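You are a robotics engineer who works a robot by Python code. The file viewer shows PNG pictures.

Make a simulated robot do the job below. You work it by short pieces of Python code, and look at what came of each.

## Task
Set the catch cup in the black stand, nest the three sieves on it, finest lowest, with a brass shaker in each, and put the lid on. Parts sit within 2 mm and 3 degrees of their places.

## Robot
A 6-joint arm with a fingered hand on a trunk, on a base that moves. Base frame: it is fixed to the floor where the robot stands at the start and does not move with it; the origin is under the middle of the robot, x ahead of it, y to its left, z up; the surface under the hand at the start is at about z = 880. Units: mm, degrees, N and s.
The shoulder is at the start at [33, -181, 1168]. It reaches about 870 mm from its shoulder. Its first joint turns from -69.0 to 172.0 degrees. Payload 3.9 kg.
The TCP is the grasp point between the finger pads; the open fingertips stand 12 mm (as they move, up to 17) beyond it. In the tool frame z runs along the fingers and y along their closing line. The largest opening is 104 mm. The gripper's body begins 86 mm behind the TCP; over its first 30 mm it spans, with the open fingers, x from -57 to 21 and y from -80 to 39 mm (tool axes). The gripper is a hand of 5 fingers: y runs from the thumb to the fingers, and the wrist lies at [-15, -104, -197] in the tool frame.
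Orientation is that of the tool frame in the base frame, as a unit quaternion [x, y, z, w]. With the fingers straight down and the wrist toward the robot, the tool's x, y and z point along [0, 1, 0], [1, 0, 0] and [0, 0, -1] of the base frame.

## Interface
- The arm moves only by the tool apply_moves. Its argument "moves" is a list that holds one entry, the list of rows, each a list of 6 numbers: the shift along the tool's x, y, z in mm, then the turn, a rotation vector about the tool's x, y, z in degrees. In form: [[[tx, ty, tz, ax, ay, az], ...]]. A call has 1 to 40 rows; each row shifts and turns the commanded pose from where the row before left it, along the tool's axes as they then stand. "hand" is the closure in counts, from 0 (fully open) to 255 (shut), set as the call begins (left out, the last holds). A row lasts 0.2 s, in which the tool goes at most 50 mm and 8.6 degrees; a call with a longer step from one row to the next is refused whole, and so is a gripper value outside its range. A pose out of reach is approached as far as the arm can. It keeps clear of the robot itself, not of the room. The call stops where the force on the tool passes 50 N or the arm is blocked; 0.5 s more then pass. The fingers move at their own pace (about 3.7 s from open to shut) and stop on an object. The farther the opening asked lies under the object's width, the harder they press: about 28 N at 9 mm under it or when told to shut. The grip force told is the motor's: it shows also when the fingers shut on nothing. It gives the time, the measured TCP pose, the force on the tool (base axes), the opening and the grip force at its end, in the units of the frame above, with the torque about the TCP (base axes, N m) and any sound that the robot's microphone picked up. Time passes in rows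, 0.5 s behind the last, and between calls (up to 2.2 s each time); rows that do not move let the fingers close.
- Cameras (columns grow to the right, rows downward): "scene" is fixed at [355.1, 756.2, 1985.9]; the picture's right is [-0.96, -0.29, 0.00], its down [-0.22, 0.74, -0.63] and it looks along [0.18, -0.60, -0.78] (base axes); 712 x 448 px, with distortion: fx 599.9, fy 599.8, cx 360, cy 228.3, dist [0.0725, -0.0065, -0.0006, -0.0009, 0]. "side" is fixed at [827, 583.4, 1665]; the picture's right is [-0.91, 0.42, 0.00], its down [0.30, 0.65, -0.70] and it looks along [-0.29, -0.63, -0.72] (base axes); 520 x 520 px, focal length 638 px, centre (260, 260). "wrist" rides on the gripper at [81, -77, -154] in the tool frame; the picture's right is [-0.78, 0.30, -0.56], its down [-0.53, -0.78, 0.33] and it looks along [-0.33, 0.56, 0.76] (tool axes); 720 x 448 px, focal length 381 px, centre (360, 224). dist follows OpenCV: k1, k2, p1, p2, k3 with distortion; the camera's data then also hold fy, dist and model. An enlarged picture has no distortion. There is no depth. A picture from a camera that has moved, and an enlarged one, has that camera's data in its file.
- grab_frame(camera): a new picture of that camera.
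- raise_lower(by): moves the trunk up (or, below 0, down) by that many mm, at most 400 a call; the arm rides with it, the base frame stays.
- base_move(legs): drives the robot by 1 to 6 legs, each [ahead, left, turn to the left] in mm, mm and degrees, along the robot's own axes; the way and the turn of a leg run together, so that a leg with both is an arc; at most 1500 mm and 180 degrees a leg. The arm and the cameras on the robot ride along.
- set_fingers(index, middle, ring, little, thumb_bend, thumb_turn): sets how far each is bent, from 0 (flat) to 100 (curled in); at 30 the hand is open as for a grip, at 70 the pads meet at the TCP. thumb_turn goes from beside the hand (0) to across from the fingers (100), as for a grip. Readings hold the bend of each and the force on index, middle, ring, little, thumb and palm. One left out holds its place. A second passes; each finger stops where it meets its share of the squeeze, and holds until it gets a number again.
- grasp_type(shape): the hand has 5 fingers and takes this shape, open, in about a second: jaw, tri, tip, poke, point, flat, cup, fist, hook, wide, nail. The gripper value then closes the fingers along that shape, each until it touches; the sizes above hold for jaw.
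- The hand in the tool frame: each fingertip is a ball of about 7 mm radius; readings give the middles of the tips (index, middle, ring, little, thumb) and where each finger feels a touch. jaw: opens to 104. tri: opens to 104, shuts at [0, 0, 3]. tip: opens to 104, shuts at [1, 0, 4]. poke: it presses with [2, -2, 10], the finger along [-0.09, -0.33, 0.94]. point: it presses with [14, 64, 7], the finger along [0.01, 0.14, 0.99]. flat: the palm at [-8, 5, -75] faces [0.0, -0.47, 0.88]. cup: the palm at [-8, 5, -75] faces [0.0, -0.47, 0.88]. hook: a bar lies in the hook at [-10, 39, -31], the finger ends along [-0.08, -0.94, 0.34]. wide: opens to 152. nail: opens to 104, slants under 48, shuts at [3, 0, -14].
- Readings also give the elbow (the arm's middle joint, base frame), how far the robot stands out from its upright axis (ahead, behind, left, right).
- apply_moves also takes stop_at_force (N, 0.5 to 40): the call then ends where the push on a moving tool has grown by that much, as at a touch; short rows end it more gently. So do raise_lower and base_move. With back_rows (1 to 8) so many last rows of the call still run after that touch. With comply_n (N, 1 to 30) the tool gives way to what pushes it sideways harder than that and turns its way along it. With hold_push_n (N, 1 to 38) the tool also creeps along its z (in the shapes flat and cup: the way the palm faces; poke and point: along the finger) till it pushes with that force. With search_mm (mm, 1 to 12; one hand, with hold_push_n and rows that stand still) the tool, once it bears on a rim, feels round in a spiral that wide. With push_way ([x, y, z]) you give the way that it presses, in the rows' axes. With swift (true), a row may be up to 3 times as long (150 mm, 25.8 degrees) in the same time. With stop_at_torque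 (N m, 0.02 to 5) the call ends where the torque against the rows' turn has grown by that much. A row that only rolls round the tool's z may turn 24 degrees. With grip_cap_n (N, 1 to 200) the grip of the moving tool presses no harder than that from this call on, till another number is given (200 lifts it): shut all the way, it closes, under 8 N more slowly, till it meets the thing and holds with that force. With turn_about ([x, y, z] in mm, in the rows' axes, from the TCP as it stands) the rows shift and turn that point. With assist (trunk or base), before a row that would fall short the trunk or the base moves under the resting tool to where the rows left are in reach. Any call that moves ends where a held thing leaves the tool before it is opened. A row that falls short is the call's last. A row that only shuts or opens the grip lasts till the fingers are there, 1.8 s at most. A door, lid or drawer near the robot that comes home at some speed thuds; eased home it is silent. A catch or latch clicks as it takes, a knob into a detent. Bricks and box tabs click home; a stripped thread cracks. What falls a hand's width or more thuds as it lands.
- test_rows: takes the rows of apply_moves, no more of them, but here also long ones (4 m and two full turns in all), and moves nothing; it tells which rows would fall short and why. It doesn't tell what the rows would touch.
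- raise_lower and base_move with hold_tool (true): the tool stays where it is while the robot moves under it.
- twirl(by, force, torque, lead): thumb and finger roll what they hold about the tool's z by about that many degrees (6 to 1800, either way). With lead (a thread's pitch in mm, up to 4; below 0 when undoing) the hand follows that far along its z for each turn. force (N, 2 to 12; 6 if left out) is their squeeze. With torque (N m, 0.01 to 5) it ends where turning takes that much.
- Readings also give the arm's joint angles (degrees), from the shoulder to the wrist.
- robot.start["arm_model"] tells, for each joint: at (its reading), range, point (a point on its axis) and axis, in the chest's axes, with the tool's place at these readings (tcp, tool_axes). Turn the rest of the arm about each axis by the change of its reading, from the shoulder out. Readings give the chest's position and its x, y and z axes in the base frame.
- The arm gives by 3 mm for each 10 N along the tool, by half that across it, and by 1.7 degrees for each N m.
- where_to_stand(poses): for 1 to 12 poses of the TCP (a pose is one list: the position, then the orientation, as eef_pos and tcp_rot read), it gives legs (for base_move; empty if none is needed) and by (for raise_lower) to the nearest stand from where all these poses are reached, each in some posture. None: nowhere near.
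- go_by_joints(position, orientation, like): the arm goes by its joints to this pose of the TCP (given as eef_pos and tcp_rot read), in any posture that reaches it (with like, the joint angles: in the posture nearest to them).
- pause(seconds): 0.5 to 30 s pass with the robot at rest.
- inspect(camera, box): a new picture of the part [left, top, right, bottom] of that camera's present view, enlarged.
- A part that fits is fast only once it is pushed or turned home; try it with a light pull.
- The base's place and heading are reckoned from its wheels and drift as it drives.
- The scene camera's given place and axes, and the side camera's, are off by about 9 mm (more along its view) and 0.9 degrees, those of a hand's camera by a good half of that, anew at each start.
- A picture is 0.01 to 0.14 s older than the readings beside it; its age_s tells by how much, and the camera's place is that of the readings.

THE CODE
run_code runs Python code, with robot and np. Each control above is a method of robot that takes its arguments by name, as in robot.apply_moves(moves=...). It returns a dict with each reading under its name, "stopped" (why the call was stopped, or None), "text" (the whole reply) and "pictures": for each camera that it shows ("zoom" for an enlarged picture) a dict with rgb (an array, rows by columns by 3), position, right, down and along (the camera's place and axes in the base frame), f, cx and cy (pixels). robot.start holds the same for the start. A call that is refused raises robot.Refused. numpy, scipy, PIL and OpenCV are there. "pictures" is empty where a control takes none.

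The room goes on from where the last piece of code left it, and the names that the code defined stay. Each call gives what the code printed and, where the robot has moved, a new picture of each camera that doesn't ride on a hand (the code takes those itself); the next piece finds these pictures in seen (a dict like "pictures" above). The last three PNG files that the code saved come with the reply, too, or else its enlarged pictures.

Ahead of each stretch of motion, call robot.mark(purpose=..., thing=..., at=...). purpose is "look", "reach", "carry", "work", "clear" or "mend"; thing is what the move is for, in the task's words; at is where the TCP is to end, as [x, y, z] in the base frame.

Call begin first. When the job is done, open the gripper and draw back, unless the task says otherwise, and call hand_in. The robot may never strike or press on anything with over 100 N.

Request:
begin()

```text
The code runs in /workdir/runs/start0.
time_s: 0.0
eef_pos: [611.6, -26.1, 1290.8]
tcp_rot: [0.708, 0.706, 0.0, 0.0]
contact_force: [0.2, 0.3, 0.0]
wrist_torque: [-0.01, 0.0, -0.01]
opening: 103.5
gripper_force: 0.0
shape: jaw
bend: [30.0, 30.0, 30.0, 30.0, 30.0, 97.0]
finger forces: [0.0, 0.0, 0.0, 0.1, 0.1, 0.1]
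fingertips: [[6.3, 58.1, 2.9], [-10.9, 58.6, 3.3], [-27.7, 59.0, 0.0], [-43.2, 56.5, -18.9], [0.4, -59.0, 2.3]]
joint angles: [101.7, -22.3, 0.0, 54.6, -12.3, -115.5, 14.1]
elbow: [334.7, -54.6, 1234.3]
trunk travel left (down, up): [-275.0, 182.0]
robot x, y, heading: [0.4, 1.4, 0.2]
stands out: [687.0, 284.0, 284.0, 284.0]
chest position: [-3.1, -0.6, 1170.0]
chest axes: [[0.9959, 0.0001, -0.0907], [0.0, 1.0, 0.0009], [0.0907, -0.0009, 0.9959]]
at 0 s; pictures: scene, side
```

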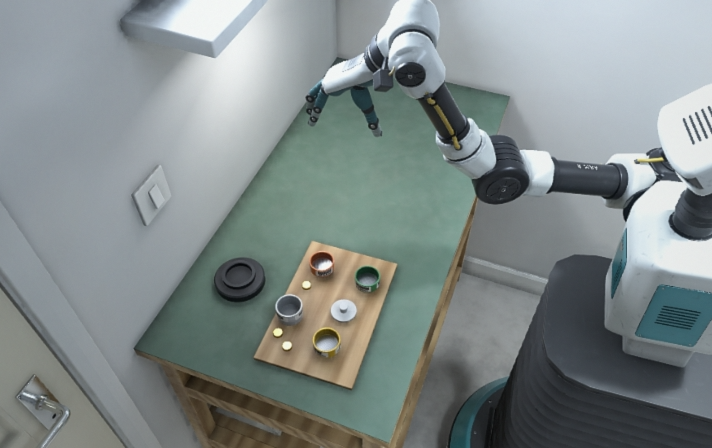

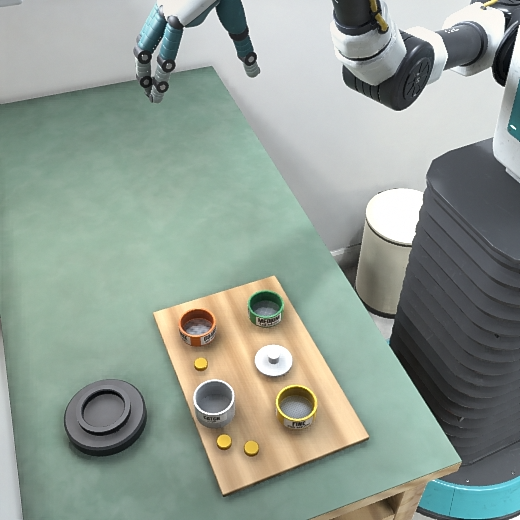

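```python
from PIL import Image
import cv2
print(robot.start.keys())
print(robot.start['arm_model'])
for k,v in robot.start['pictures'].items():
    print(k,{a:b for a,b in v.items() if a!='rgb'})
r1=robot.inspect(camera='side',box=[150,270,380,500])
r2=robot.inspect(camera='scene',box=[200,225,410,395])
r3=robot.grab_frame(camera='wrist')
for i,r in enumerate([r1,r2,r3]):
    for k,v in r['pictures'].items():
        print(k,v['rgb'].shape,{a:b for a,b in v.items() if a!='rgb'})
        Image.fromarray(v['rgb']).save(f'a{i}.png')
```

```text
dict_keys(['stopped', 'text', 'time_s', 'eef_pos', 'tcp_rot', 'contact_force', 'wrist_torque', 'opening', 'gripper_force', 'shape', 'bend', 'finger forces', 'fingertips', 'joint angles', 'elbow', 'trunk travel left (down, up)', 'robot x, y, heading', 'stands out', 'chest position', 'chest axes', 'pictures', 'arm_model'])
{'at': [101.7, -22.29, 0.0, 54.56, -12.34, -115.48, 14.06], 'range': [[-66.0, 170.0], [-23.0, 147.0], [0.0, 0.0], [2.0, 144.0], [-164.0, 164.0], [-115.0, 115.0], [-172.0, 172.0]], 'point': [[37.2, -110.6, 1.0], [37.2, -180.3, 1.0], [127.1, -142.6, 19.9], [330.7, -54.7, 93.0], [391.0, -24.1, 168.6], [475.9, -38.5, 365.8], [512.9, -38.6, 325.1]], 'axis': [[-0.0001, -1.0, 0.0009], [0.2051, -0.0009, -0.9787], [0.0, 0.0, 0.0], [0.3712, -0.9252, 0.0786], [0.3579, 0.2207, 0.9073], [0.1794, -0.9698, 0.1651], [0.6732, -0.0013, -0.7394]], 'slides': [False, False, False, False, False, False, False], 'tcp': [598.2, -23.8, 179.1], 'tool_axes': [[0.0003, 1.0, -0.0016], [0.9957, -0.0001, 0.0927], [0.0927, -0.0016, -0.9957]]}
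scene {'position': array([ 355.1,  756.2, 1985.9]), 'right': array([-0.9583, -0.2856,  0.    ]), 'down': array([-0.2216,  0.7434, -0.6311]), 'along': array([ 0.1803, -0.6048, -0.7757]), 'f': 599.9, 'cx': 360.0, 'cy': 228.3, 'fy': 599.8, 'dist': array([ 0.0725, -0.0065, -0.0006, -0.0009,  0.    ]), 'model': 'radial', 'age_s': 0.045}
wrist {'position': array([ 534. ,   55. , 1445.4]), 'right': array([ 0.2951, -0.7769,  0.5561]), 'down': array([-0.7782, -0.5332, -0.3319]), 'along': array([ 0.5543, -0.3348, -0.762 ]), 'f': 380.7, 'cx': 360.0, 'cy': 224.0, 'age_s': 0.044}
side {'position': array([ 827. ,  583.4, 1665. ]), 'right': array([-0.9092,  0.4163,  0.    ]), 'down': array([ 0.2981,  0.6511, -0.698 ]), 'along': array([-0.2905, -0.6346, -0.7161]), 'f': 638.1, 'cx': 260.0, 'cy': 260.0, 'age_s': 0.042}
zoom (520, 520, 3) {'position': array([ 827. ,  583.4, 1665. ]), 'right': array([-0.9092,  0.4163,  0.    ]), 'down': array([ 0.2981,  0.6511, -0.698 ]), 'along': array([-0.2905, -0.6346, -0.7161]), 'f': 1442.7, 'cx': 248.7, 'cy': -22.6, 'age_s': 0.042}
zoom (449, 712, 3) {'position': array([ 355.1,  756.2, 1985.9]), 'right': array([-0.9583, -0.2856,  0.    ]), 'down': array([-0.2216,  0.7434, -0.6311]), 'along': array([ 0.1803, -0.6048, -0.7757]), 'f': 1592.2, 'cx': 500.8, 'cy': 8.7, 'age_s': 0.045}
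wrist (448, 720, 3) {'position': array([ 534. ,   55. , 1445.4]), 'right': array([ 0.2951, -0.7769,  0.5561]), 'down': array([-0.7782, -0.5332, -0.3319]), 'along': array([ 0.5543, -0.3348, -0.762 ]), 'f': 380.7, 'cx': 360.0, 'cy': 224.0, 'age_s': 0.044}
at 0 s; pictures: a0.png, a1.png, a2.png
```

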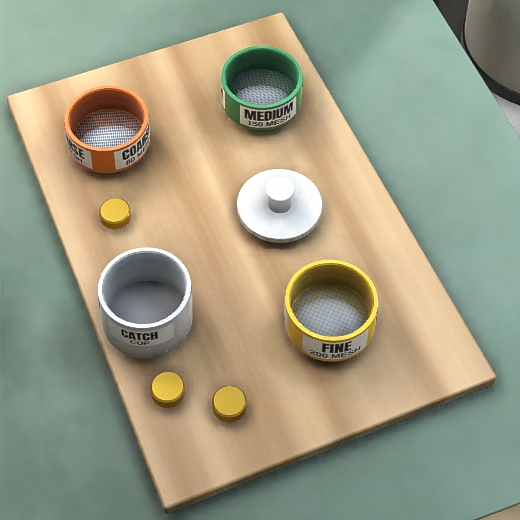

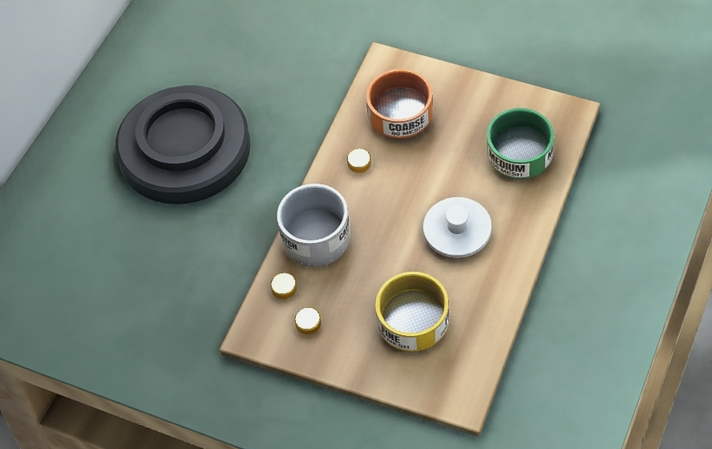

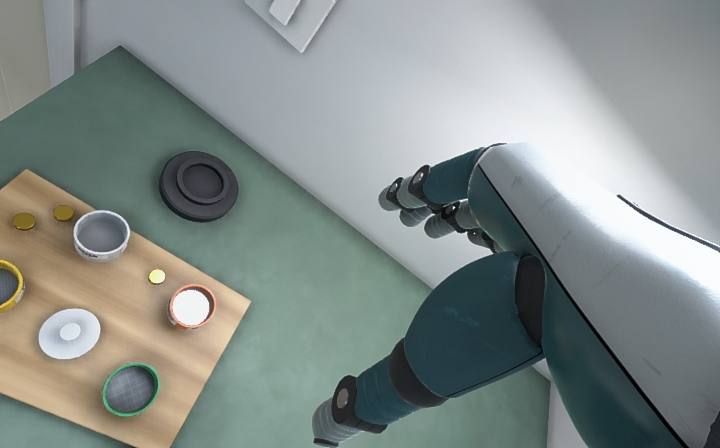

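```python
import pickle
from scipy.spatial.transform import Rotation as Rot
from scipy.optimize import least_squares
Z={}
def zoom(cam,c,h,name=None):
    W,H={'side':(520,520),'scene':(712,448),'wrist':(720,448)}[cam]
    hw=h*W/H
    b=[c[0]-hw,c[1]-h,c[0]+hw,c[1]+h]
    if b[0]<0: b[2]-=b[0]; b[0]=0
    if b[1]<0: b[3]-=b[1]; b[1]=0
    if b[2]>W: b[0]-=b[2]-W; b[2]=W
    if b[3]>H: b[1]-=b[3]-H; b[3]=H
    r=robot.inspect(camera=cam,box=[int(round(x)) for x in b])
    p=r['pictures']['zoom']
    if name: Z[name]=p
    return p
pos0={'side':dict(stand=(105,417),cup=(214,403),fine=(297,407),med=(266,309),coarse=(197,327),lid=(273,360),s12=(236,445)),
'scene':dict(stand=(239,279),cup=(289,309),fine=(326,342),med=(367,279),coarse=(321,264),lid=(343,310),s12=(282,339)),
'wrist':dict(stand=(199,186),cup=(101,236),fine=(10,285),med=(131,388),coarse=(192,307),lid=(70,333),s12=(44,217))}
for cam in pos0:
    for n,c in pos0[cam].items():
        zoom(cam,c,{'side':46,'scene':38,'wrist':42}[cam],cam+'_'+n)
def mosaic(ims,cols,fn):
    h=max(i.shape[0] for i in ims); w=max(i.shape[1] for i in ims)
    rows=(len(ims)+cols-1)//cols
    M=np.zeros((rows*h,cols*w,3),np.uint8)
    for k,i in enumerate(ims):
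        M[k//cols*h:k//cols*h+i.shape[0],k%cols*w:k%cols*w+i.shape[1]]=i
    Image.fromarray(M).save(fn)
for cam in pos0:
    mosaic([Z[cam+'_'+n]['rgb'] for n in ['stand','cup','fine','med','coarse','lid']],3 if cam=='side' else 2,cam+'_m.png')
```

```text
at 0 s; pictures: side_m.png, scene_m.png, wrist_m.png
```

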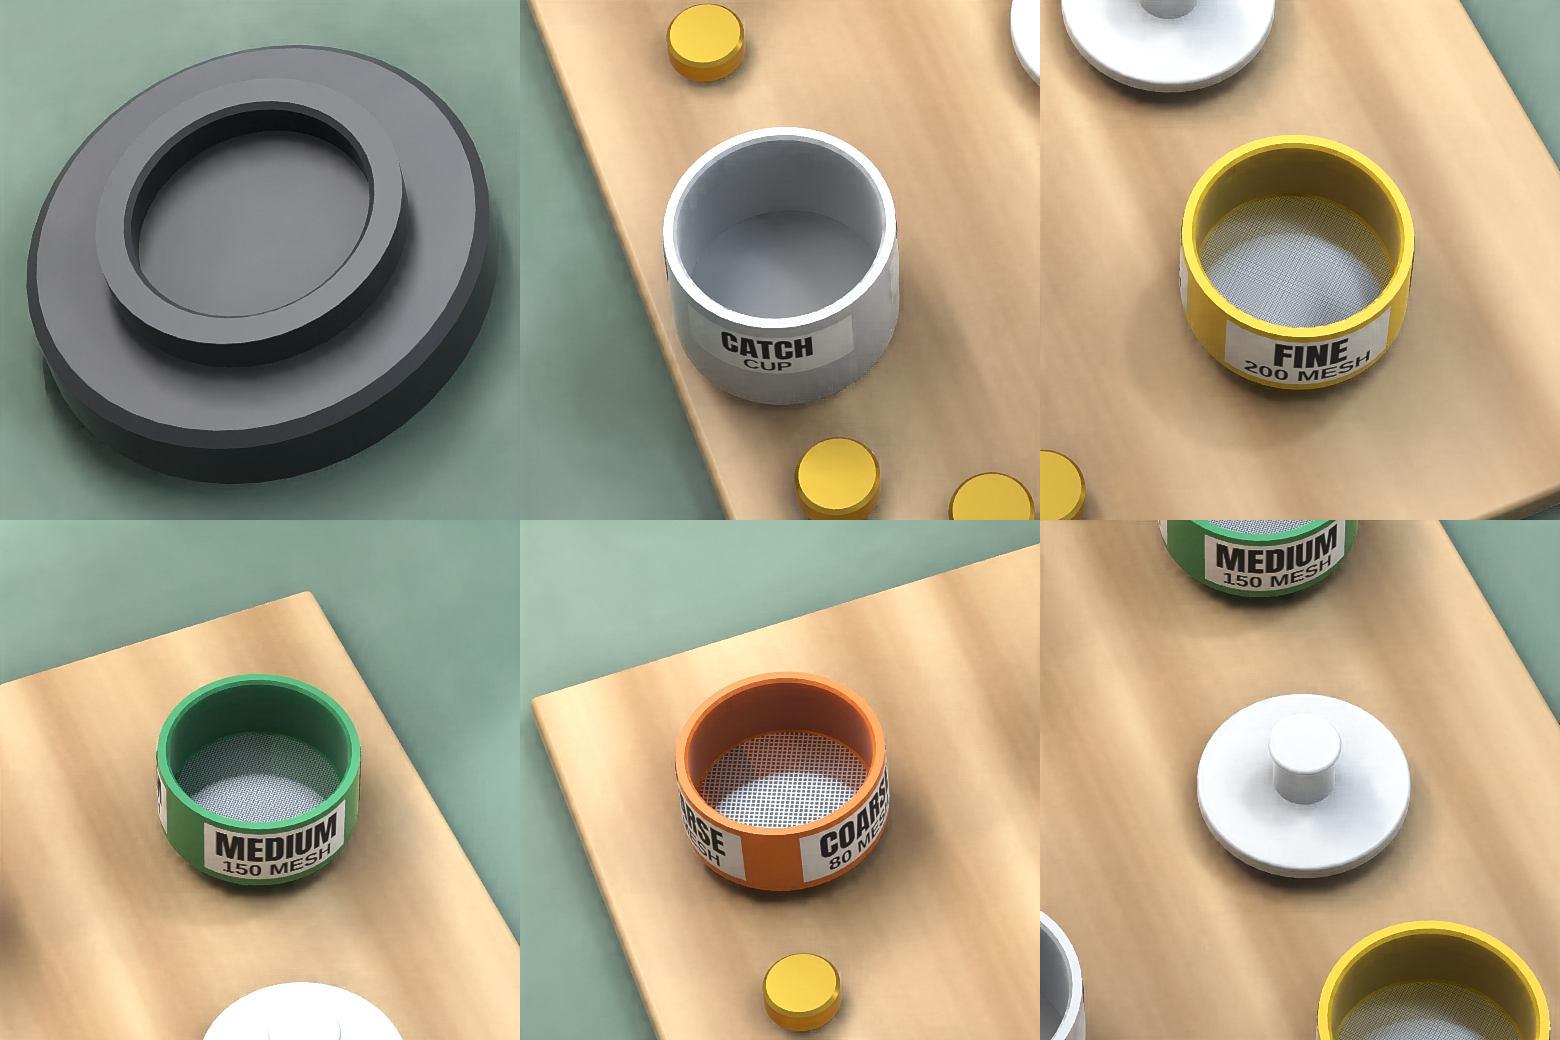

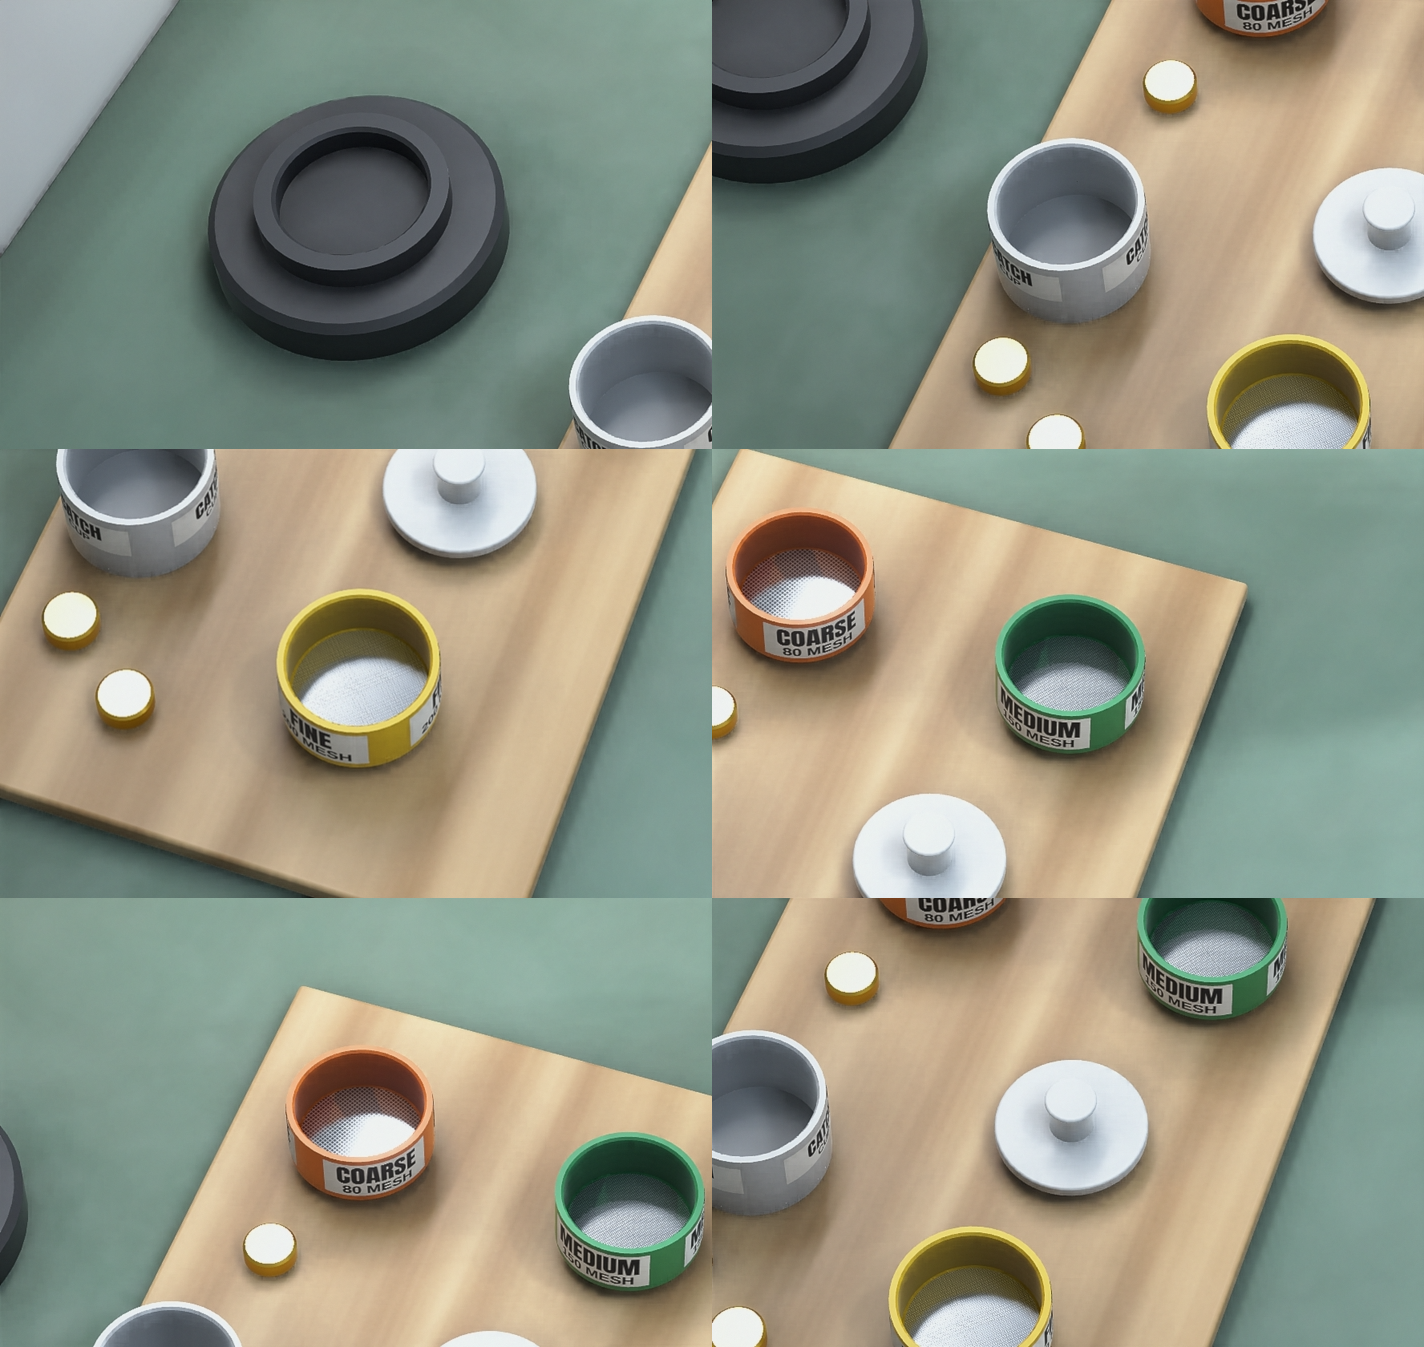

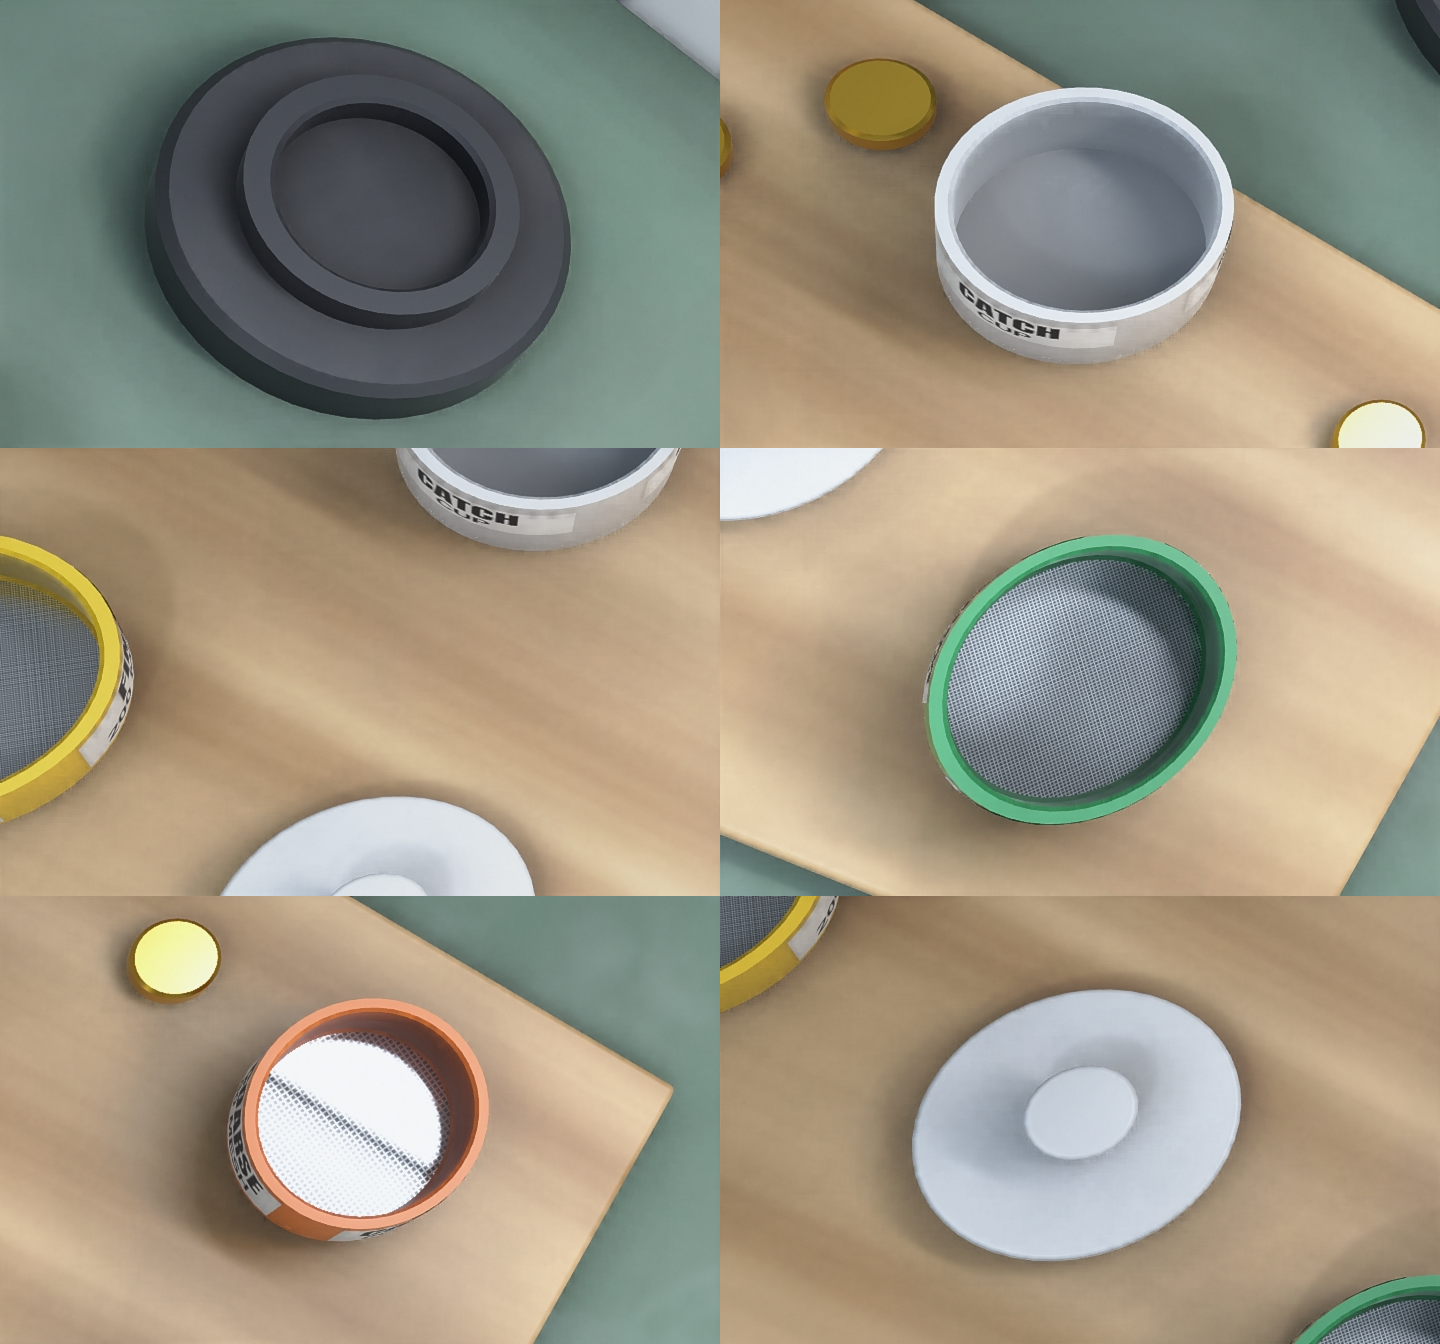

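```python
def camR(p):
    R=np.array([p['right'],p['down'],p['along']],float).T
    u,s,vt=np.linalg.svd(R); return u@vt
def proj(p,X):
    X=np.atleast_2d(X); q=(X-p['position'])@camR(p)
    return np.c_[p['f']*q[:,0]/q[:,2]+p['cx'],p.get('fy',p['f'])*q[:,1]/q[:,2]+p['cy']]
def ray(p,uv):
    uv=np.atleast_2d(uv).astype(float)
    d=np.c_[(uv[:,0]-p['cx'])/p['f'],(uv[:,1]-p['cy'])/p.get('fy',p['f']),np.ones(len(uv))]@camR(p).T
    return d/np.linalg.norm(d,axis=1)[:,None]
def onz(p,uv,z):
    d=ray(p,uv); return p['position']+d*((z-p['position'][2])/d[:,2])[:,None]
def tri(obs):
    A=np.zeros((3,3));b=np.zeros(3)
    for p,uv in obs:
        d=ray(p,uv)[0];M=np.eye(3)-np.outer(d,d);A+=M;b+=M@p['position']
    X=np.linalg.solve(A,b)
    return X,[round(float(np.linalg.norm(np.cross(X-p['position'],ray(p,uv)[0]))),1) for p,uv in obs]
pk={'stand':[(249,211),(352,190),(381,195)],
'cup':[(260,227),(355,204),(364,205)],
'fine':[(258,237),(358,212),None],
'med':[(259,234),(359,206),(363,231)],
'coarse':[(261,233),(360,206),(367,218)],
'lid':[(265,223),(359,203),(361,216)]}
for n,l in pk.items():
    obs=[(Z[c+'_'+n],u) for c,u in zip(['side','scene','wrist'],l) if u]
    print(n,tri(obs),tri(obs[:2]))
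```

```text
stand (array([831.79116128,  85.21484884, 894.91200981]), [13.0, 16.2, 4.4]) (array([827.15108471,  96.75586405, 909.86452657]), [14.2, 14.2])
cup (array([689.86939291, 141.35718202, 909.57681002]), [13.5, 15.2, 2.6]) (array([688.48375566, 147.91219139, 919.02095833]), [14.1, 14.1])
fine (array([589.48120941, 196.80580636, 909.75074542]), [14.0, 14.0]) (array([589.48120941, 196.80580636, 909.75074542]), [14.0, 14.0])
med (array([552.61904179,  13.97672768, 899.37536508]), [13.4, 16.1, 3.3]) (array([554.43032726,  25.50980943, 913.26824002]), [14.2, 14.2])
coarse (array([663.50746377,   3.60192796, 900.34562072]), [13.7, 17.0, 4.0]) (array([662.44833994,  18.07064513, 917.29579098]), [14.7, 14.7])
lid (array([580.95708311, 102.74356138, 897.43286146]), [14.1, 15.9, 2.3]) (array([581.456694  , 110.67680012, 908.56361913]), [14.7, 14.7])
at 0 s; pictures: none, as the robot has not moved
```

```python
def pose_of(r): return np.array(r['eef_pos'],float),Rot.from_quat(r['tcp_rot']).as_matrix()
P0,R0=pose_of(robot.start)
w=robot.start['pictures']['wrist']
print('cam in tool',R0.T@(w['position']-P0),(R0.T@camR(w)).T)
for k in Z: Z[k]['cam']=k.split('_')[0]
CAL={c:np.zeros(6) for c in ['side','scene','wrist']}
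def corr(p,cal=None):
    c=(cal or CAL)[p['cam']]
    R=camR(p); q=dict(p)
    q['position']=p['position']+R@c[:3]
    R2=R@Rot.from_rotvec(np.radians(c[3:])).as_matrix()
    q['right'],q['down'],q['along']=R2.T
    return q
SIG={'side':np.array([5,5,9,.55,.55,.55]),'scene':np.array([5,5,9,.55,.55,.55]),'wrist':np.array([3,3,5,.3,.3,.3])}
names=list(pk)
def f(x):
    cal={c:x[6*i:6*i+6] for i,c in enumerate(CAL)}
    res=[cal[c]/SIG[c] for c in cal]
    for j,n in enumerate(names):
        X=x[18+3*j:21+3*j]
        for c,u in zip(['side','scene','wrist'],pk[n]):
            if u: res.append((proj(corr(Z[c+'_'+n],cal),X)[0]-u)/1.5)
    return np.concatenate(res)
x0=np.r_[np.zeros(18),np.concatenate([tri([(Z[c+'_'+n],u) for c,u in zip(['side','scene','wrist'],pk[n]) if u])[0] for n in names])]
s=least_squares(f,x0)
np.set_printoptions(precision=2,suppress=True,linewidth=160)
print(s.x[:18].reshape(3,6),s.cost)
for j,n in enumerate(names): print(n,s.x[18+3*j:21+3*j])
for i,c in enumerate(CAL): CAL[c]=s.x[6*i:6*i+6].copy()
OBJ={n:s.x[18+3*j:21+3*j].copy() for j,n in enumerate(names)}
sd=dict(robot.start['pictures']['side'],cam='side')
print('table',onz(corr(sd),[(213,67),(461,463),(22,515),(2,330)],866))
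q=[0.7071,0.7071,0,0]
poses=[[832,85,900]+q,[832,85,1040]+q,[552,14,890]+q,[589,195,890]+q,[680,220,885]+q,[552,14,1020]+q]
print(robot.where_to_stand(poses=poses)['text'])
```

```text
cam in tool [  80.88015685  -77.82910913 -154.6       ] [[-0.77610325  0.29733998 -0.55610492]
 [-0.53536303 -0.77668969  0.33187279]
 [-0.33324191  0.55528557  0.76197622]]
[[ 1.64  1.22 -2.6  -0.05  0.12  0.18]
 [-0.7  -4.5  -0.78  0.88  0.34  0.05]
 [-0.91  0.34  1.36  0.12 -0.06 -0.03]] 6.08566538597408
stand [827.46  82.31 908.95]
cup [687.58 137.8  923.22]
fine [588.57 188.15 915.4 ]
med [551.8   12.91 914.55]
coarse [661.06   2.47 915.96]
lid [580.21  99.87 911.91]
table [[ 326.01 -774.83  866.  ]
 [ 415.64  336.01  866.  ]
 [ 960.63  160.67  866.  ]
 [ 935.37 -151.42  866.  ]]
legs: [[75.0, 75.0, 0.0], [0.0, 0.0, 30.0]]
by: 0.0
at 0 s; pictures: scene, side
```

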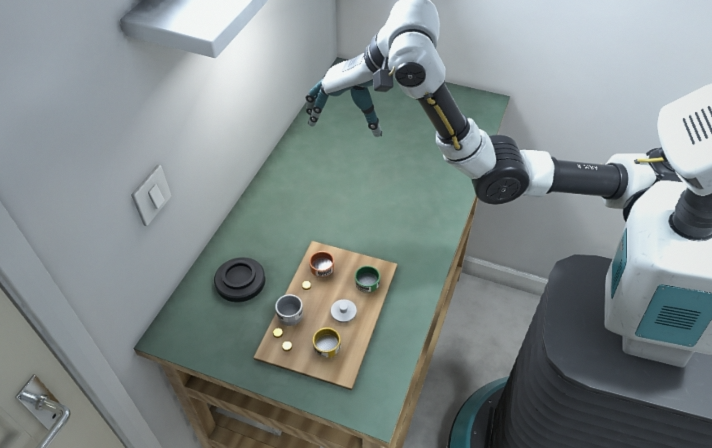

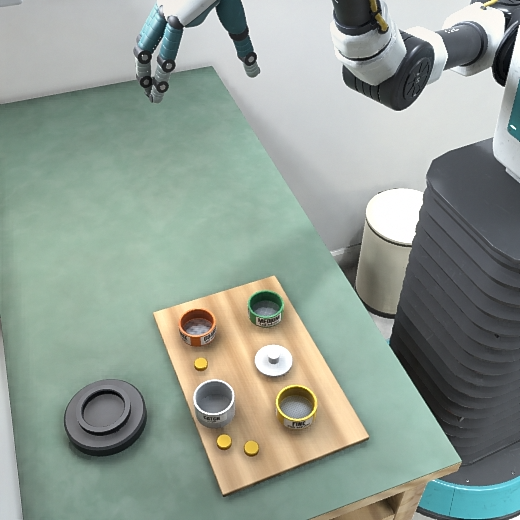

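```python
AM=robot.start['arm_model']
def fk(qd):
    p=np.array(AM['tcp'],float);R=np.array(AM['tool_axes'],float).T
    for i in range(6,-1,-1):
        a=np.array(AM['axis'][i])
        if np.linalg.norm(a)<.5: continue
        Ri=Rot.from_rotvec(a/np.linalg.norm(a)*np.radians(qd[i]-AM['at'][i])).as_matrix();c=np.array(AM['point'][i])
        p=c+Ri@(p-c);R=Ri@R
    return p,R
def Rz(a): return Rot.from_euler('z',a,degrees=True).as_matrix()
RD=np.array([[0,1,0],[1,0,0],[0,0,-1.]]).T
C0=np.array(robot.start['chest position']);CR0=np.array(robot.start['chest axes']).T
idx=[0,1,3,4,5,6]
lo=np.array(AM['range'])[idx,0];hi=np.array(AM['range'])[idx,1]
def ik(P,R,C,CR,q0=(50,10,60,0,-60,0)):
    Pc=CR.T@(np.array(P)-C);Rc=CR.T@R
    def g(x):
        q=np.insert(x,2,0);p,r=fk(q)
        return np.r_[p-Pc,200*Rot.from_matrix(r@Rc.T).as_rotvec()]
    s=least_squares(g,np.array(q0,float),bounds=(lo,hi))
    return s.x,np.linalg.norm(s.fun)
T={'stand':(827,82,930),'standhi':(827,82,1070),'med':(552,13,905),'fine':(589,188,905),'s':(680,215,893),'medhi':(552,13,1000)}
for b,yaw in [((75,75,30),0),((75,75,30),15),((80,150,20),0),((85,200,15),0),((85,200,30),0),((80,150,35),10),((90,250,0),0)]:
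    C=np.r_[b[:2],0]+Rz(b[2])@C0;CR=Rz(b[2])@CR0
    print(b,yaw)
    for n,P in T.items():
        q,e=ik(P,Rz(yaw)@RD,C,CR);print('  ',n,q.round(0),round(e,1))
```

```text
(75, 75, 30) 0
   stand [ 54.  12.  73.  -6. -88.  22.] 0.0
   standhi [  71.   11.   70.   -8. -101.   17.] 0.0
   med [  13.    6.  140.  -13. -115.   22.] 1.1
   fine [  31.  -23.  110.  -39. -100.   15.] 14.4
   s [ 40. -16.  90. -33. -92.  24.] 0.0
   medhi [  30.  -12.  140.  -42. -115.   -3.] 41.1
(75, 75, 30) 15
   stand [ 53.  15.  75.   6. -87.   9.] 0.0
   standhi [  70.   15.   72.    4. -101.    6.] 0.0
   med [   8.   22.  144.   10. -111.   28.] 1.5
   fine [ 29. -23. 114. -31. -99.   1.] 2.1
   s [ 39. -13.  94. -21. -92.  11.] 0.0
   medhi [  25.   -7.  144.  -28. -115.   -7.] 54.3
(80, 150, 20) 0
   stand [ 57.   7.  69.  -5. -85.  15.] 0.0
   standhi [ 73.   7.  66.  -6. -98.  12.] 0.0
   med [  13.   14.  140.    0. -113.   22.] 0.0
   fine [  30.  -23.  114.  -31. -102.    6.] 23.4
   s [ 38. -20.  93. -32. -91.  15.] 0.0
   medhi [  28.   -8.  140.  -31. -115.   -4.] 46.9
(85, 200, 15) 0
   stand [ 58.   6.  68.  -3. -84.  11.] 0.0
   standhi [ 73.   6.  65.  -4. -97.   8.] 0.0
   med [  10.   25.  140.   14. -108.   30.] 0.0
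   fine [  29.  -23.  117.  -29. -103.    1.] 18.5
   s [ 37. -20.  96. -29. -91.  10.] 0.0
   medhi [  23.   46.  144.   41. -115.   49.] 11.4
(85, 200, 30) 0
   stand [ 43.  30.  86.  13. -91.  22.] 0.0
   standhi [  63.   29.   82.   10. -106.   16.] 0.0
   med [  -7.   50.  144.   15. -108.   60.] 52.7
   fine [  22.   -6.  129.  -24. -110.   14.] 0.0
   s [  31.    1.  110.  -17. -102.   21.] 0.0
   medhi [  15.   73.  144.   54. -115.   73.] 66.9
(80, 150, 35) 10
   stand [ 41.  35.  88.  20. -90.  19.] 0.0
   standhi [  61.   33.   85.   17. -106.   13.] 0.0
   med [  -5.   46.  144.   15. -109.   52.] 56.7
   fine [  22.   -3.  129.  -19. -110.   12.] 0.0
   s [  31.    4.  110.  -11. -101.   19.] 0.0
   medhi [  17.   72.  144.   57. -115.   69.] 70.6
(90, 250, 0) 0
   stand [ 67.  -6.  50.  -6. -75.   4.] 0.0
   standhi [ 82.  -6.  47.  -5. -87.   4.] 0.0
   med [  23.    3.  129.    3. -110.    2.] 0.0
   fine [  32.  -23.  112.  -14. -105.   -5.] 49.8
   s [ 43. -23.  87. -17. -91.   2.] 35.4
   medhi [  31.   21.  136.   29. -115.   21.] 30.0
at 0 s; pictures: none, as the robot has not moved
```

```python
import itertools,time
T={'stand':[(827,82,925),(827,82,1060)],'med':[(552,13,900),(552,13,980)],'fine':[(589,188,900),(589,188,970)],'s':[(680,215,890),(680,215,970)],'lid':[(580,100,900),(580,100,970)]}
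def margin(b,dz,yaw,n,verbose=False):
    C=np.r_[b[:2],dz]+Rz(b[2])@C0;CR=Rz(b[2])@CR0
    m=999
    for P in T[n]:
        q,e=ik(P,Rz(yaw)@RD,C,CR)
        l2=lo.copy();l2[2]=25
        m=min(m,np.min(np.r_[q-l2,hi-q])-e)
        if verbose: print('   ',n,P,q.round(0),round(e,1))
    return m
t=time.time();out=[]
for bx,by,h,dz in itertools.product([20,60],[50,125,200],[15,25,35],[80,160]):
    ms=[margin((bx,by,h),dz,5,n) for n in ['stand','med','fine','s']]
    out.append((min(ms),bx,by,h,dz,np.round(ms)))
    if time.time()-t>100: break
for o in sorted(out,key=lambda o:-o[0])[:12]: print(o)
print(time.time()-t)
```

```text
(np.float64(10.86826988092974), 20, 50, 35, 160, array([11., 17., 11., 18.]))
(np.float64(7.836291072616028), 20, 125, 35, 160, array([22.,  8., 22., 27.]))
(np.float64(6.682596702606615), 20, 200, 25, 160, array([ 7., 16., 20., 23.]))
(np.float64(6.594133082986669), 20, 125, 25, 80, array([17.,  9.,  7., 14.]))
(np.float64(5.255036200417678), 20, 50, 35, 80, array([25.,  5., 10., 18.]))
(np.float64(5.080738341060435), 60, 50, 35, 160, array([32., 11.,  5., 14.]))
(np.float64(2.2565415313468655), 60, 125, 25, 160, array([27., 12.,  2., 11.]))
(np.float64(1.739300568770906), 60, 200, 25, 160, array([32.,  2., 16., 20.]))
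(np.float64(1.6359117717391582), 60, 200, 15, 160, array([15., 15.,  2.,  8.]))
(np.float64(1.3879412721373479), 60, 50, 35, 80, array([23.,  1.,  3., 14.]))
(np.float64(0.09134937108700214), 60, 125, 25, 80, array([26.,  4.,  0., 10.]))
(np.float64(-1.8652273828101134), 60, 200, 15, 80, array([28.,  8., -2.,  7.]))
5.623247861862183
at 0 s; pictures: none, as the robot has not moved
```

```python
from scipy.ndimage import map_coordinates,gaussian_filter
def circ(c,r,n=120,a0=0,a1=360,R=None):
    a=np.radians(np.linspace(a0,a1,n,endpoint=False)); v=np.c_[r*np.cos(a),r*np.sin(a),0*a]
    return np.array(c)+(v if R is None else v@R.T)
def rect(p,c,half=45,res=0.2):
    g=np.arange(-half,half,res)
    YY,XX=np.meshgrid(-g,-g)   # up = +x, left = +y
    uv=proj(p,np.c_[c[0]+XX.ravel(),c[1]+YY.ravel(),np.full(XX.size,c[2])])
    return cv2.remap(p['rgb'],(uv[:,0]-.5).reshape(XX.shape).astype(np.float32),(uv[:,1]-.5).reshape(XX.shape).astype(np.float32),cv2.INTER_LINEAR)
def draw(p,curves,col=(255,0,255),sc=1):
    im=p['rgb'].copy()
    if sc!=1: im=cv2.resize(im,None,fx=sc,fy=sc,interpolation=cv2.INTER_CUBIC)
    for X in curves:
        for u in proj(p,X):
            x,y=int(u[0]*sc),int(u[1]*sc)
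            if 0<=x<im.shape[1]-1 and 0<=y<im.shape[0]-1: im[y:y+(2 if sc>1 else 1),x:x+(2 if sc>1 else 1)]=col
    return im
def profiles(p,X,w,step=.25):
    uv=proj(p,X);t=np.roll(uv,-1,0)-np.roll(uv,1,0);t/=np.linalg.norm(t,axis=1)[:,None];nn=np.c_[t[:,1],-t[:,0]]
    if np.mean(np.sum(nn*(uv-uv.mean(0)),1))<0: nn=-nn
    s=np.arange(-w,w+1e-6,step);pts=uv[:,None]+s[None,:,None]*nn[:,None]
    if 'sm' not in p: p['sm']=gaussian_filter(p['rgb'].astype(float),(0.8,0.8,0))
    v=np.stack([map_coordinates(p['sm'][...,k],[pts[...,1]-.5,pts[...,0]-.5],order=1,cval=np.nan) for k in range(3)],-1)
    v=gaussian_filter(v,(0,1.5,0))
    g=np.linalg.norm(np.gradient(v,axis=1),axis=2)/step
    return uv,nn,s,g
def edges(p,X,w=3,thr=3):
    uv,nn,s,g=profiles(p,X,w);out=[]
    for i in range(len(uv)):
        if np.isnan(g[i]).any(): continue
        k=np.argmax(g[i]*np.exp(-.5*(s/w)**2))
        while 0<k<len(s)-1 and (g[i,k+1]>g[i,k] or g[i,k-1]>g[i,k]): k+=1 if g[i,k+1]>g[i,k] else -1
        if 2<k<len(s)-3 and g[i,k]>thr: out.append(uv[i]+s[k]*nn[i])
    return np.array(out).reshape(-1,2)
def radial(p,c,rs):
    sm=gaussian_filter(p['rgb'].astype(float),(0.8,0.8,0))
    V=[]
    for r in rs:
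        uv=proj(p,circ(c,r));V.append(np.stack([map_coordinates(sm[...,k],[uv[:,1]-.5,uv[:,0]-.5],order=1,cval=np.nan) for k in range(3)],-1))
    g=np.nanmean(np.linalg.norm(np.gradient(np.array(V),axis=0),axis=2)**.5,1)
    return [(round(float(rs[i]),1),round(float(g[i]),1)) for i in range(1,len(rs)-1) if g[i]>g[i-1] and g[i]>g[i+1] and g[i]>.6*g.max()]
OBJ['s1']=tri([(corr(Z['side_cup']),(186,33)),(corr(Z['scene_cup']),(458,79)),(corr(Z['wrist_coarse']),(176,61))])[0]
OBJ['s2']=tri([(corr(Z['side_cup']),(317,474)),(corr(Z['scene_cup']),(289,359)),(corr(Z['wrist_cup']),(161,97))])[0]
OBJ['s3']=onz(corr(Z['scene_fine']),(124,244),OBJ['s2'][2])[0]
for c in CAL:
    Z[c+'_s2']=Z[c+'_s3']=Z[c+'_s12'];Z[c+'_s1']=Z[c+'_coarse']
for n in OBJ:
    print(n,OBJ[n])
    for c in CAL: print('   ',c,radial(corr(Z[c+'_'+n]),OBJ[n],np.arange(5,14,.1) if n[0]=='s' and n!='stand' or n=='lid' else np.arange(22,45,.1)))
```

```text
stand [827.46  82.31 908.95]
    side [(28.0, 2.6), (28.4, 2.2), (30.2, 1.9), (35.4, 2.2)]
    scene [(27.9, 1.4), (29.5, 1.9), (36.0, 1.9)]
    wrist [(23.1, 1.0), (28.5, 1.6), (35.0, 1.2), (40.2, 1.1)]
cup [687.58 137.8  923.22]
    side [(24.5, 3.9), (27.4, 3.5)]
    scene [(25.1, 3.3), (27.6, 4.0)]
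    wrist [(23.8, 1.9), (24.6, 2.5), (25.1, 2.3), (26.8, 2.3), (28.7, 2.8)]
fine [588.57 188.15 915.4 ]
    side [(24.5, 3.7), (27.0, 2.4), (28.1, 2.8)]
    scene [(24.5, 3.1), (25.5, 2.7), (27.4, 2.7), (28.0, 2.4)]
    wrist [(24.3, 3.4), (24.8, 3.7), (27.8, 3.4), (28.0, 3.4)]
med [551.8   12.91 914.55]
    side [(24.6, 2.6), (26.6, 2.6), (28.3, 3.0)]
    scene [(24.7, 2.3), (26.7, 2.4), (28.4, 2.4), (29.2, 1.6), (29.4, 1.6)]
    wrist [(22.6, 2.2), (22.8, 2.2), (23.2, 2.2), (23.8, 2.3), (24.8, 2.4), (26.4, 1.9), (27.2, 1.9), (27.7, 2.1), (28.4, 2.1)]
coarse [661.06   2.47 915.96]
    side [(24.4, 3.4), (25.4, 2.5), (27.4, 2.7), (28.1, 2.3)]
    scene [(25.2, 3.0), (27.6, 2.5)]
    wrist [(23.9, 2.8), (25.3, 2.2), (26.6, 2.9), (27.7, 2.1), (28.4, 1.9), (28.6, 2.0), (28.8, 1.9)]
lid [580.21  99.87 911.91]
    side [(8.9, 2.4), (9.4, 1.8)]
    scene [(8.8, 2.0)]
    wrist [(9.0, 3.2)]
s1 [678.63  59.12 895.4 ]
    side [(9.0, 3.9)]
    scene [(8.9, 3.0), (9.3, 3.0)]
    wrist [(8.7, 3.2), (9.6, 4.0)]
s2 [695.53 188.58 895.88]
    side [(9.0, 4.7)]
    scene [(8.9, 3.4), (9.3, 3.3)]
    wrist [(9.2, 2.4), (9.8, 2.3)]
s3 [666.08 212.5  895.88]
    side [(8.8, 2.5), (9.5, 3.3), (10.1, 2.2)]
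    scene [(9.0, 4.8)]
    wrist [(9.6, 2.3), (10.6, 1.8), (12.6, 1.5)]
at 0 s; pictures: none, as the robot has not moved
```

```python
RAD={'ro':27.7,'ri':24.6,'so':35.4,'si':28.3,'kn':9.0,'sh':9.0}
CIR={'stand':['so','si'],'lid':['kn'],**{n:['ro','ri'] for n in ['cup','fine','med','coarse']},**{n:['sh'] for n in ['s1','s2','s3']}}
def gradim(p):
    if 'gx' not in p:
        f=p['rgb'].astype(float)
        p['gx']=gaussian_filter(f,(1,1,0),order=(0,1,0));p['gy']=gaussian_filter(f,(1,1,0),order=(1,0,0))
def score(p,c,rs):
    t=0
    for r in rs:
        uv=proj(p,circ(c,r,72));tt=np.roll(uv,-1,0)-np.roll(uv,1,0);tt/=np.linalg.norm(tt,axis=1)[:,None]
        mx=(uv[:,0:1]-.5).astype(np.float32);my=(uv[:,1:2]-.5).astype(np.float32)
        gx=cv2.remap(p['gx'],mx,my,cv2.INTER_LINEAR)[:,0];gy=cv2.remap(p['gy'],mx,my,cv2.INTER_LINEAR)[:,0]
        gn=np.linalg.norm(gx*tt[:,1:2]-gy*tt[:,0:1],axis=1);gt=np.linalg.norm(gx*tt[:,0:1]+gy*tt[:,1:2],axis=1)
        t+=np.mean(np.sqrt(np.maximum(gn-gt,0)))
    return t
def locate(p0,c,rs,rng=3):
    gradim(p0);p=corr(p0);c=np.array(c,float)
    for R_,st in [(rng,.5),(.5,.125)]:
        g=np.arange(-R_,R_+1e-6,st)
        c=max((c+[a,b,0] for a in g for b in g),key=lambda cc:score(p,cc,rs))
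    return c
OBS=[]
def observe(key,n,rng=3,w=3,circs=None):
    p0=Z[key];circs=circs or CIR[n];c=locate(p0,OBJ[n],[RAD[k] for k in circs],rng);p=corr(p0)
    OBS[:]=[o for o in OBS if not(o[0]==key and o[1]==n)]
    for k in circs:
        e=edges(p,circ(c,RAD[k],90),w,thr=1.5 if n=='stand' else 3)
        if len(e)>10: OBS.append((key,n,k,e))
    return c-OBJ[n]
def cres(p,c,r,e):
    X=onz(p,e,c[2]);d=X-c;a=d/np.linalg.norm(d,axis=1)[:,None]
    u0=proj(p,c+a*r);t=proj(p,c+a*r+.1*np.c_[-a[:,1],a[:,0],a[:,2]*0])-u0;t/=np.linalg.norm(t,axis=1)[:,None]
    return (e-u0)[:,0]*t[:,1]-(e-u0)[:,1]*t[:,0]
VIEW={}   # per wrist view pose offset (world), with sigmas
def corr(p,cal=None,view=None):
    c=(cal or CAL)[p['cam']]
    if 'R' not in p: p['R']=camR(p)
    R=p['R']; q=dict(p); q.pop('R')
    q['position']=p['position']+R@c[:3]
    R2=R@Rot.from_rotvec(np.radians(c[3:])).as_matrix()
    v=(view or VIEW).get(p.get('view'))
    if v is not None:
        q['position']=q['position']+v[:3];R2=Rot.from_rotvec(np.radians(v[3:])).as_matrix()@R2
    q['right'],q['down'],q['along']=R2.T
    return q
VS={}
EXTRA=[]
def BA(verbose=True):
    ns=list(OBJ);rk=list(RAD);vk=list(VIEW);ck=list(CAL)
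    def un(x):
        cal={c:x[6*i:6*i+6] for i,c in enumerate(ck)};o=18
        ob={n:x[o+3*j:o+3*j+3] for j,n in enumerate(ns)};o+=3*len(ns)
        ra=dict(zip(rk,x[o:o+len(rk)]));o+=len(rk)
        vi={v:x[o+6*j:o+6*j+6] for j,v in enumerate(vk)}
        return cal,ob,ra,vi
    cache={}
    def f(x):
        cal,ob,ra,vi=un(x)
        res=[cal[c]/SIG[c] for c in cal]+[vi[v]/VS[v] for v in vk]
        res.append(np.array([ob['fine'][2]-ob['med'][2],ob['fine'][2]-ob['coarse'][2],ob['s1'][2]-ob['s2'][2],ob['s3'][2]-ob['s2'][2]])/.1)
        res.append(np.concatenate([(ob[n]-OBJ[n])/100 for n in ns]))
        for g in EXTRA: res.append(np.atleast_1d(g(cal,ob,ra,vi)))
        for i,(key,n,k,e) in enumerate(OBS):
            p=Z[key];h=(i,cal[p['cam']].tobytes(),ob[n].tobytes(),ra[k],vi[p['view']].tobytes() if p.get('view') in vi else 0)
            if h not in cache:
                r=cres(corr(p,cal,vi),ob[n],ra[k],e)/.7
                cache[h]=np.sign(r)*np.sqrt(np.log1p(r*r))*.35
            res.append(cache[h])
        return np.concatenate(res)
    x0=np.concatenate([CAL[c] for c in ck]+[OBJ[n] for n in ns]+[[RAD[k] for k in rk]]+[VIEW[v] for v in vk])
    def jac(x):
        cache.clear();f0=f(x);J=np.zeros((len(f0),len(x)))
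        for i in range(len(x)):
            y=x.copy();y[i]+=1e-5;J[:,i]=(f(y)-f0)/1e-5
        return J
    s=least_squares(f,x0,jac=jac,x_scale='jac',max_nfev=40)
    cal,ob,ra,vi=un(s.x.copy());CAL.update(cal);OBJ.update(ob);RAD.update(ra);VIEW.update(vi)
    sd=un(np.sqrt(np.diag(np.linalg.pinv(s.jac.T@s.jac))))
    if verbose:
        print('cost',round(s.cost,1),s.nfev,{k:round(float(v),2) for k,v in RAD.items()})
        for c in CAL: print(c,CAL[c],sd[0][c])
        for n in OBJ: print(n,OBJ[n],sd[1][n])
        for v in VIEW: print(v,VIEW[v])
for it in range(2):
    for n in OBJ:
        for c in CAL: observe(c+'_'+n,n,2)
    BA(it==1)
print([(key,k,len(e),round(float(np.median(np.abs(cres(corr(Z[key]),OBJ[n],RAD[k],e)))),2)) for key,n,k,e in OBS])
```

```text
cost 131.0 25 {'ro': 27.69, 'ri': 24.56, 'so': 35.3, 'si': 28.44, 'kn': 9.13, 'sh': 9.07}
side [ 0.97 -1.62 -4.55 -0.02  0.15 -0.04] [3.17 3.18 4.79 0.08 0.16 0.16]
scene [-3.93 -3.35 -1.06  1.06  0.55 -0.17] [3.14 2.9  6.97 0.08 0.15 0.17]
wrist [-1.56  1.3   1.23  0.05  0.09 -0.24] [2.51 2.73 3.68 0.16 0.13 0.18]
stand [826.33  79.4  907.56] [3.87 3.18 5.96]
cup [686.36 134.85 923.72] [3.17 2.91 5.83]
fine [586.84 185.76 917.85] [2.89 2.81 5.87]
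med [550.99  10.41 917.83] [3.07 3.35 5.88]
coarse [660.02   0.04 917.85] [3.26 3.4  5.87]
lid [578.64  97.15 913.43] [2.97 3.   5.9 ]
s1 [677.29  56.48 895.72] [3.25 3.17 6.04]
s2 [693.78 186.   895.73] [3.17 2.85 6.04]
s3 [664.59 209.45 895.75] [3.06 2.82 6.04]
[('side_stand', 'so', 38, 0.86), ('side_stand', 'si', 90, 0.42), ('scene_stand', 'so', 46, 0.94), ('scene_stand', 'si', 87, 0.3), ('wrist_stand', 'so', 38, 0.74), ('wrist_stand', 'si', 83, 0.39), ('side_cup', 'ro', 90, 0.29), ('side_cup', 'ri', 90, 1.49), ('scene_cup', 'ro', 90, 0.15), ('scene_cup', 'ri', 90, 1.39), ('wrist_cup', 'ro', 90, 0.51), ('wrist_cup', 'ri', 89, 0.7), ('side_fine', 'ro', 90, 0.29), ('side_fine', 'ri', 89, 1.48), ('scene_fine', 'ro', 90, 0.17), ('scene_fine', 'ri', 90, 1.41), ('wrist_fine', 'ro', 34, 0.42), ('wrist_fine', 'ri', 32, 0.69), ('side_med', 'ro', 90, 0.34), ('side_med', 'ri', 80, 1.59), ('scene_med', 'ro', 90, 0.16), ('scene_med', 'ri', 90, 1.81), ('wrist_med', 'ro', 90, 0.25), ('wrist_med', 'ri', 87, 0.38), ('side_coarse', 'ro', 90, 0.19), ('side_coarse', 'ri', 88, 1.34), ('scene_coarse', 'ro', 90, 0.15), ('scene_coarse', 'ri', 90, 1.7), ('wrist_coarse', 'ro', 90, 0.47), ('wrist_coarse', 'ri', 82, 0.62), ('side_lid', 'kn', 85, 0.47), ('scene_lid', 'kn', 65, 0.56), ('wrist_lid', 'kn', 90, 0.26), ('side_s1', 'sh', 90, 0.05), ('scene_s1', 'sh', 90, 0.16), ('wrist_s1', 'sh', 90, 0.21), ('side_s2', 'sh', 90, 0.02), ('scene_s2', 'sh', 90, 0.03), ('wrist_s2', 'sh', 89, 0.1), ('side_s3', 'sh', 90, 0.02), ('scene_s3', 'sh', 90, 0.03), ('wrist_s3', 'sh', 81, 0.25)]
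at 0 s; pictures: none, as the robot has not moved
```

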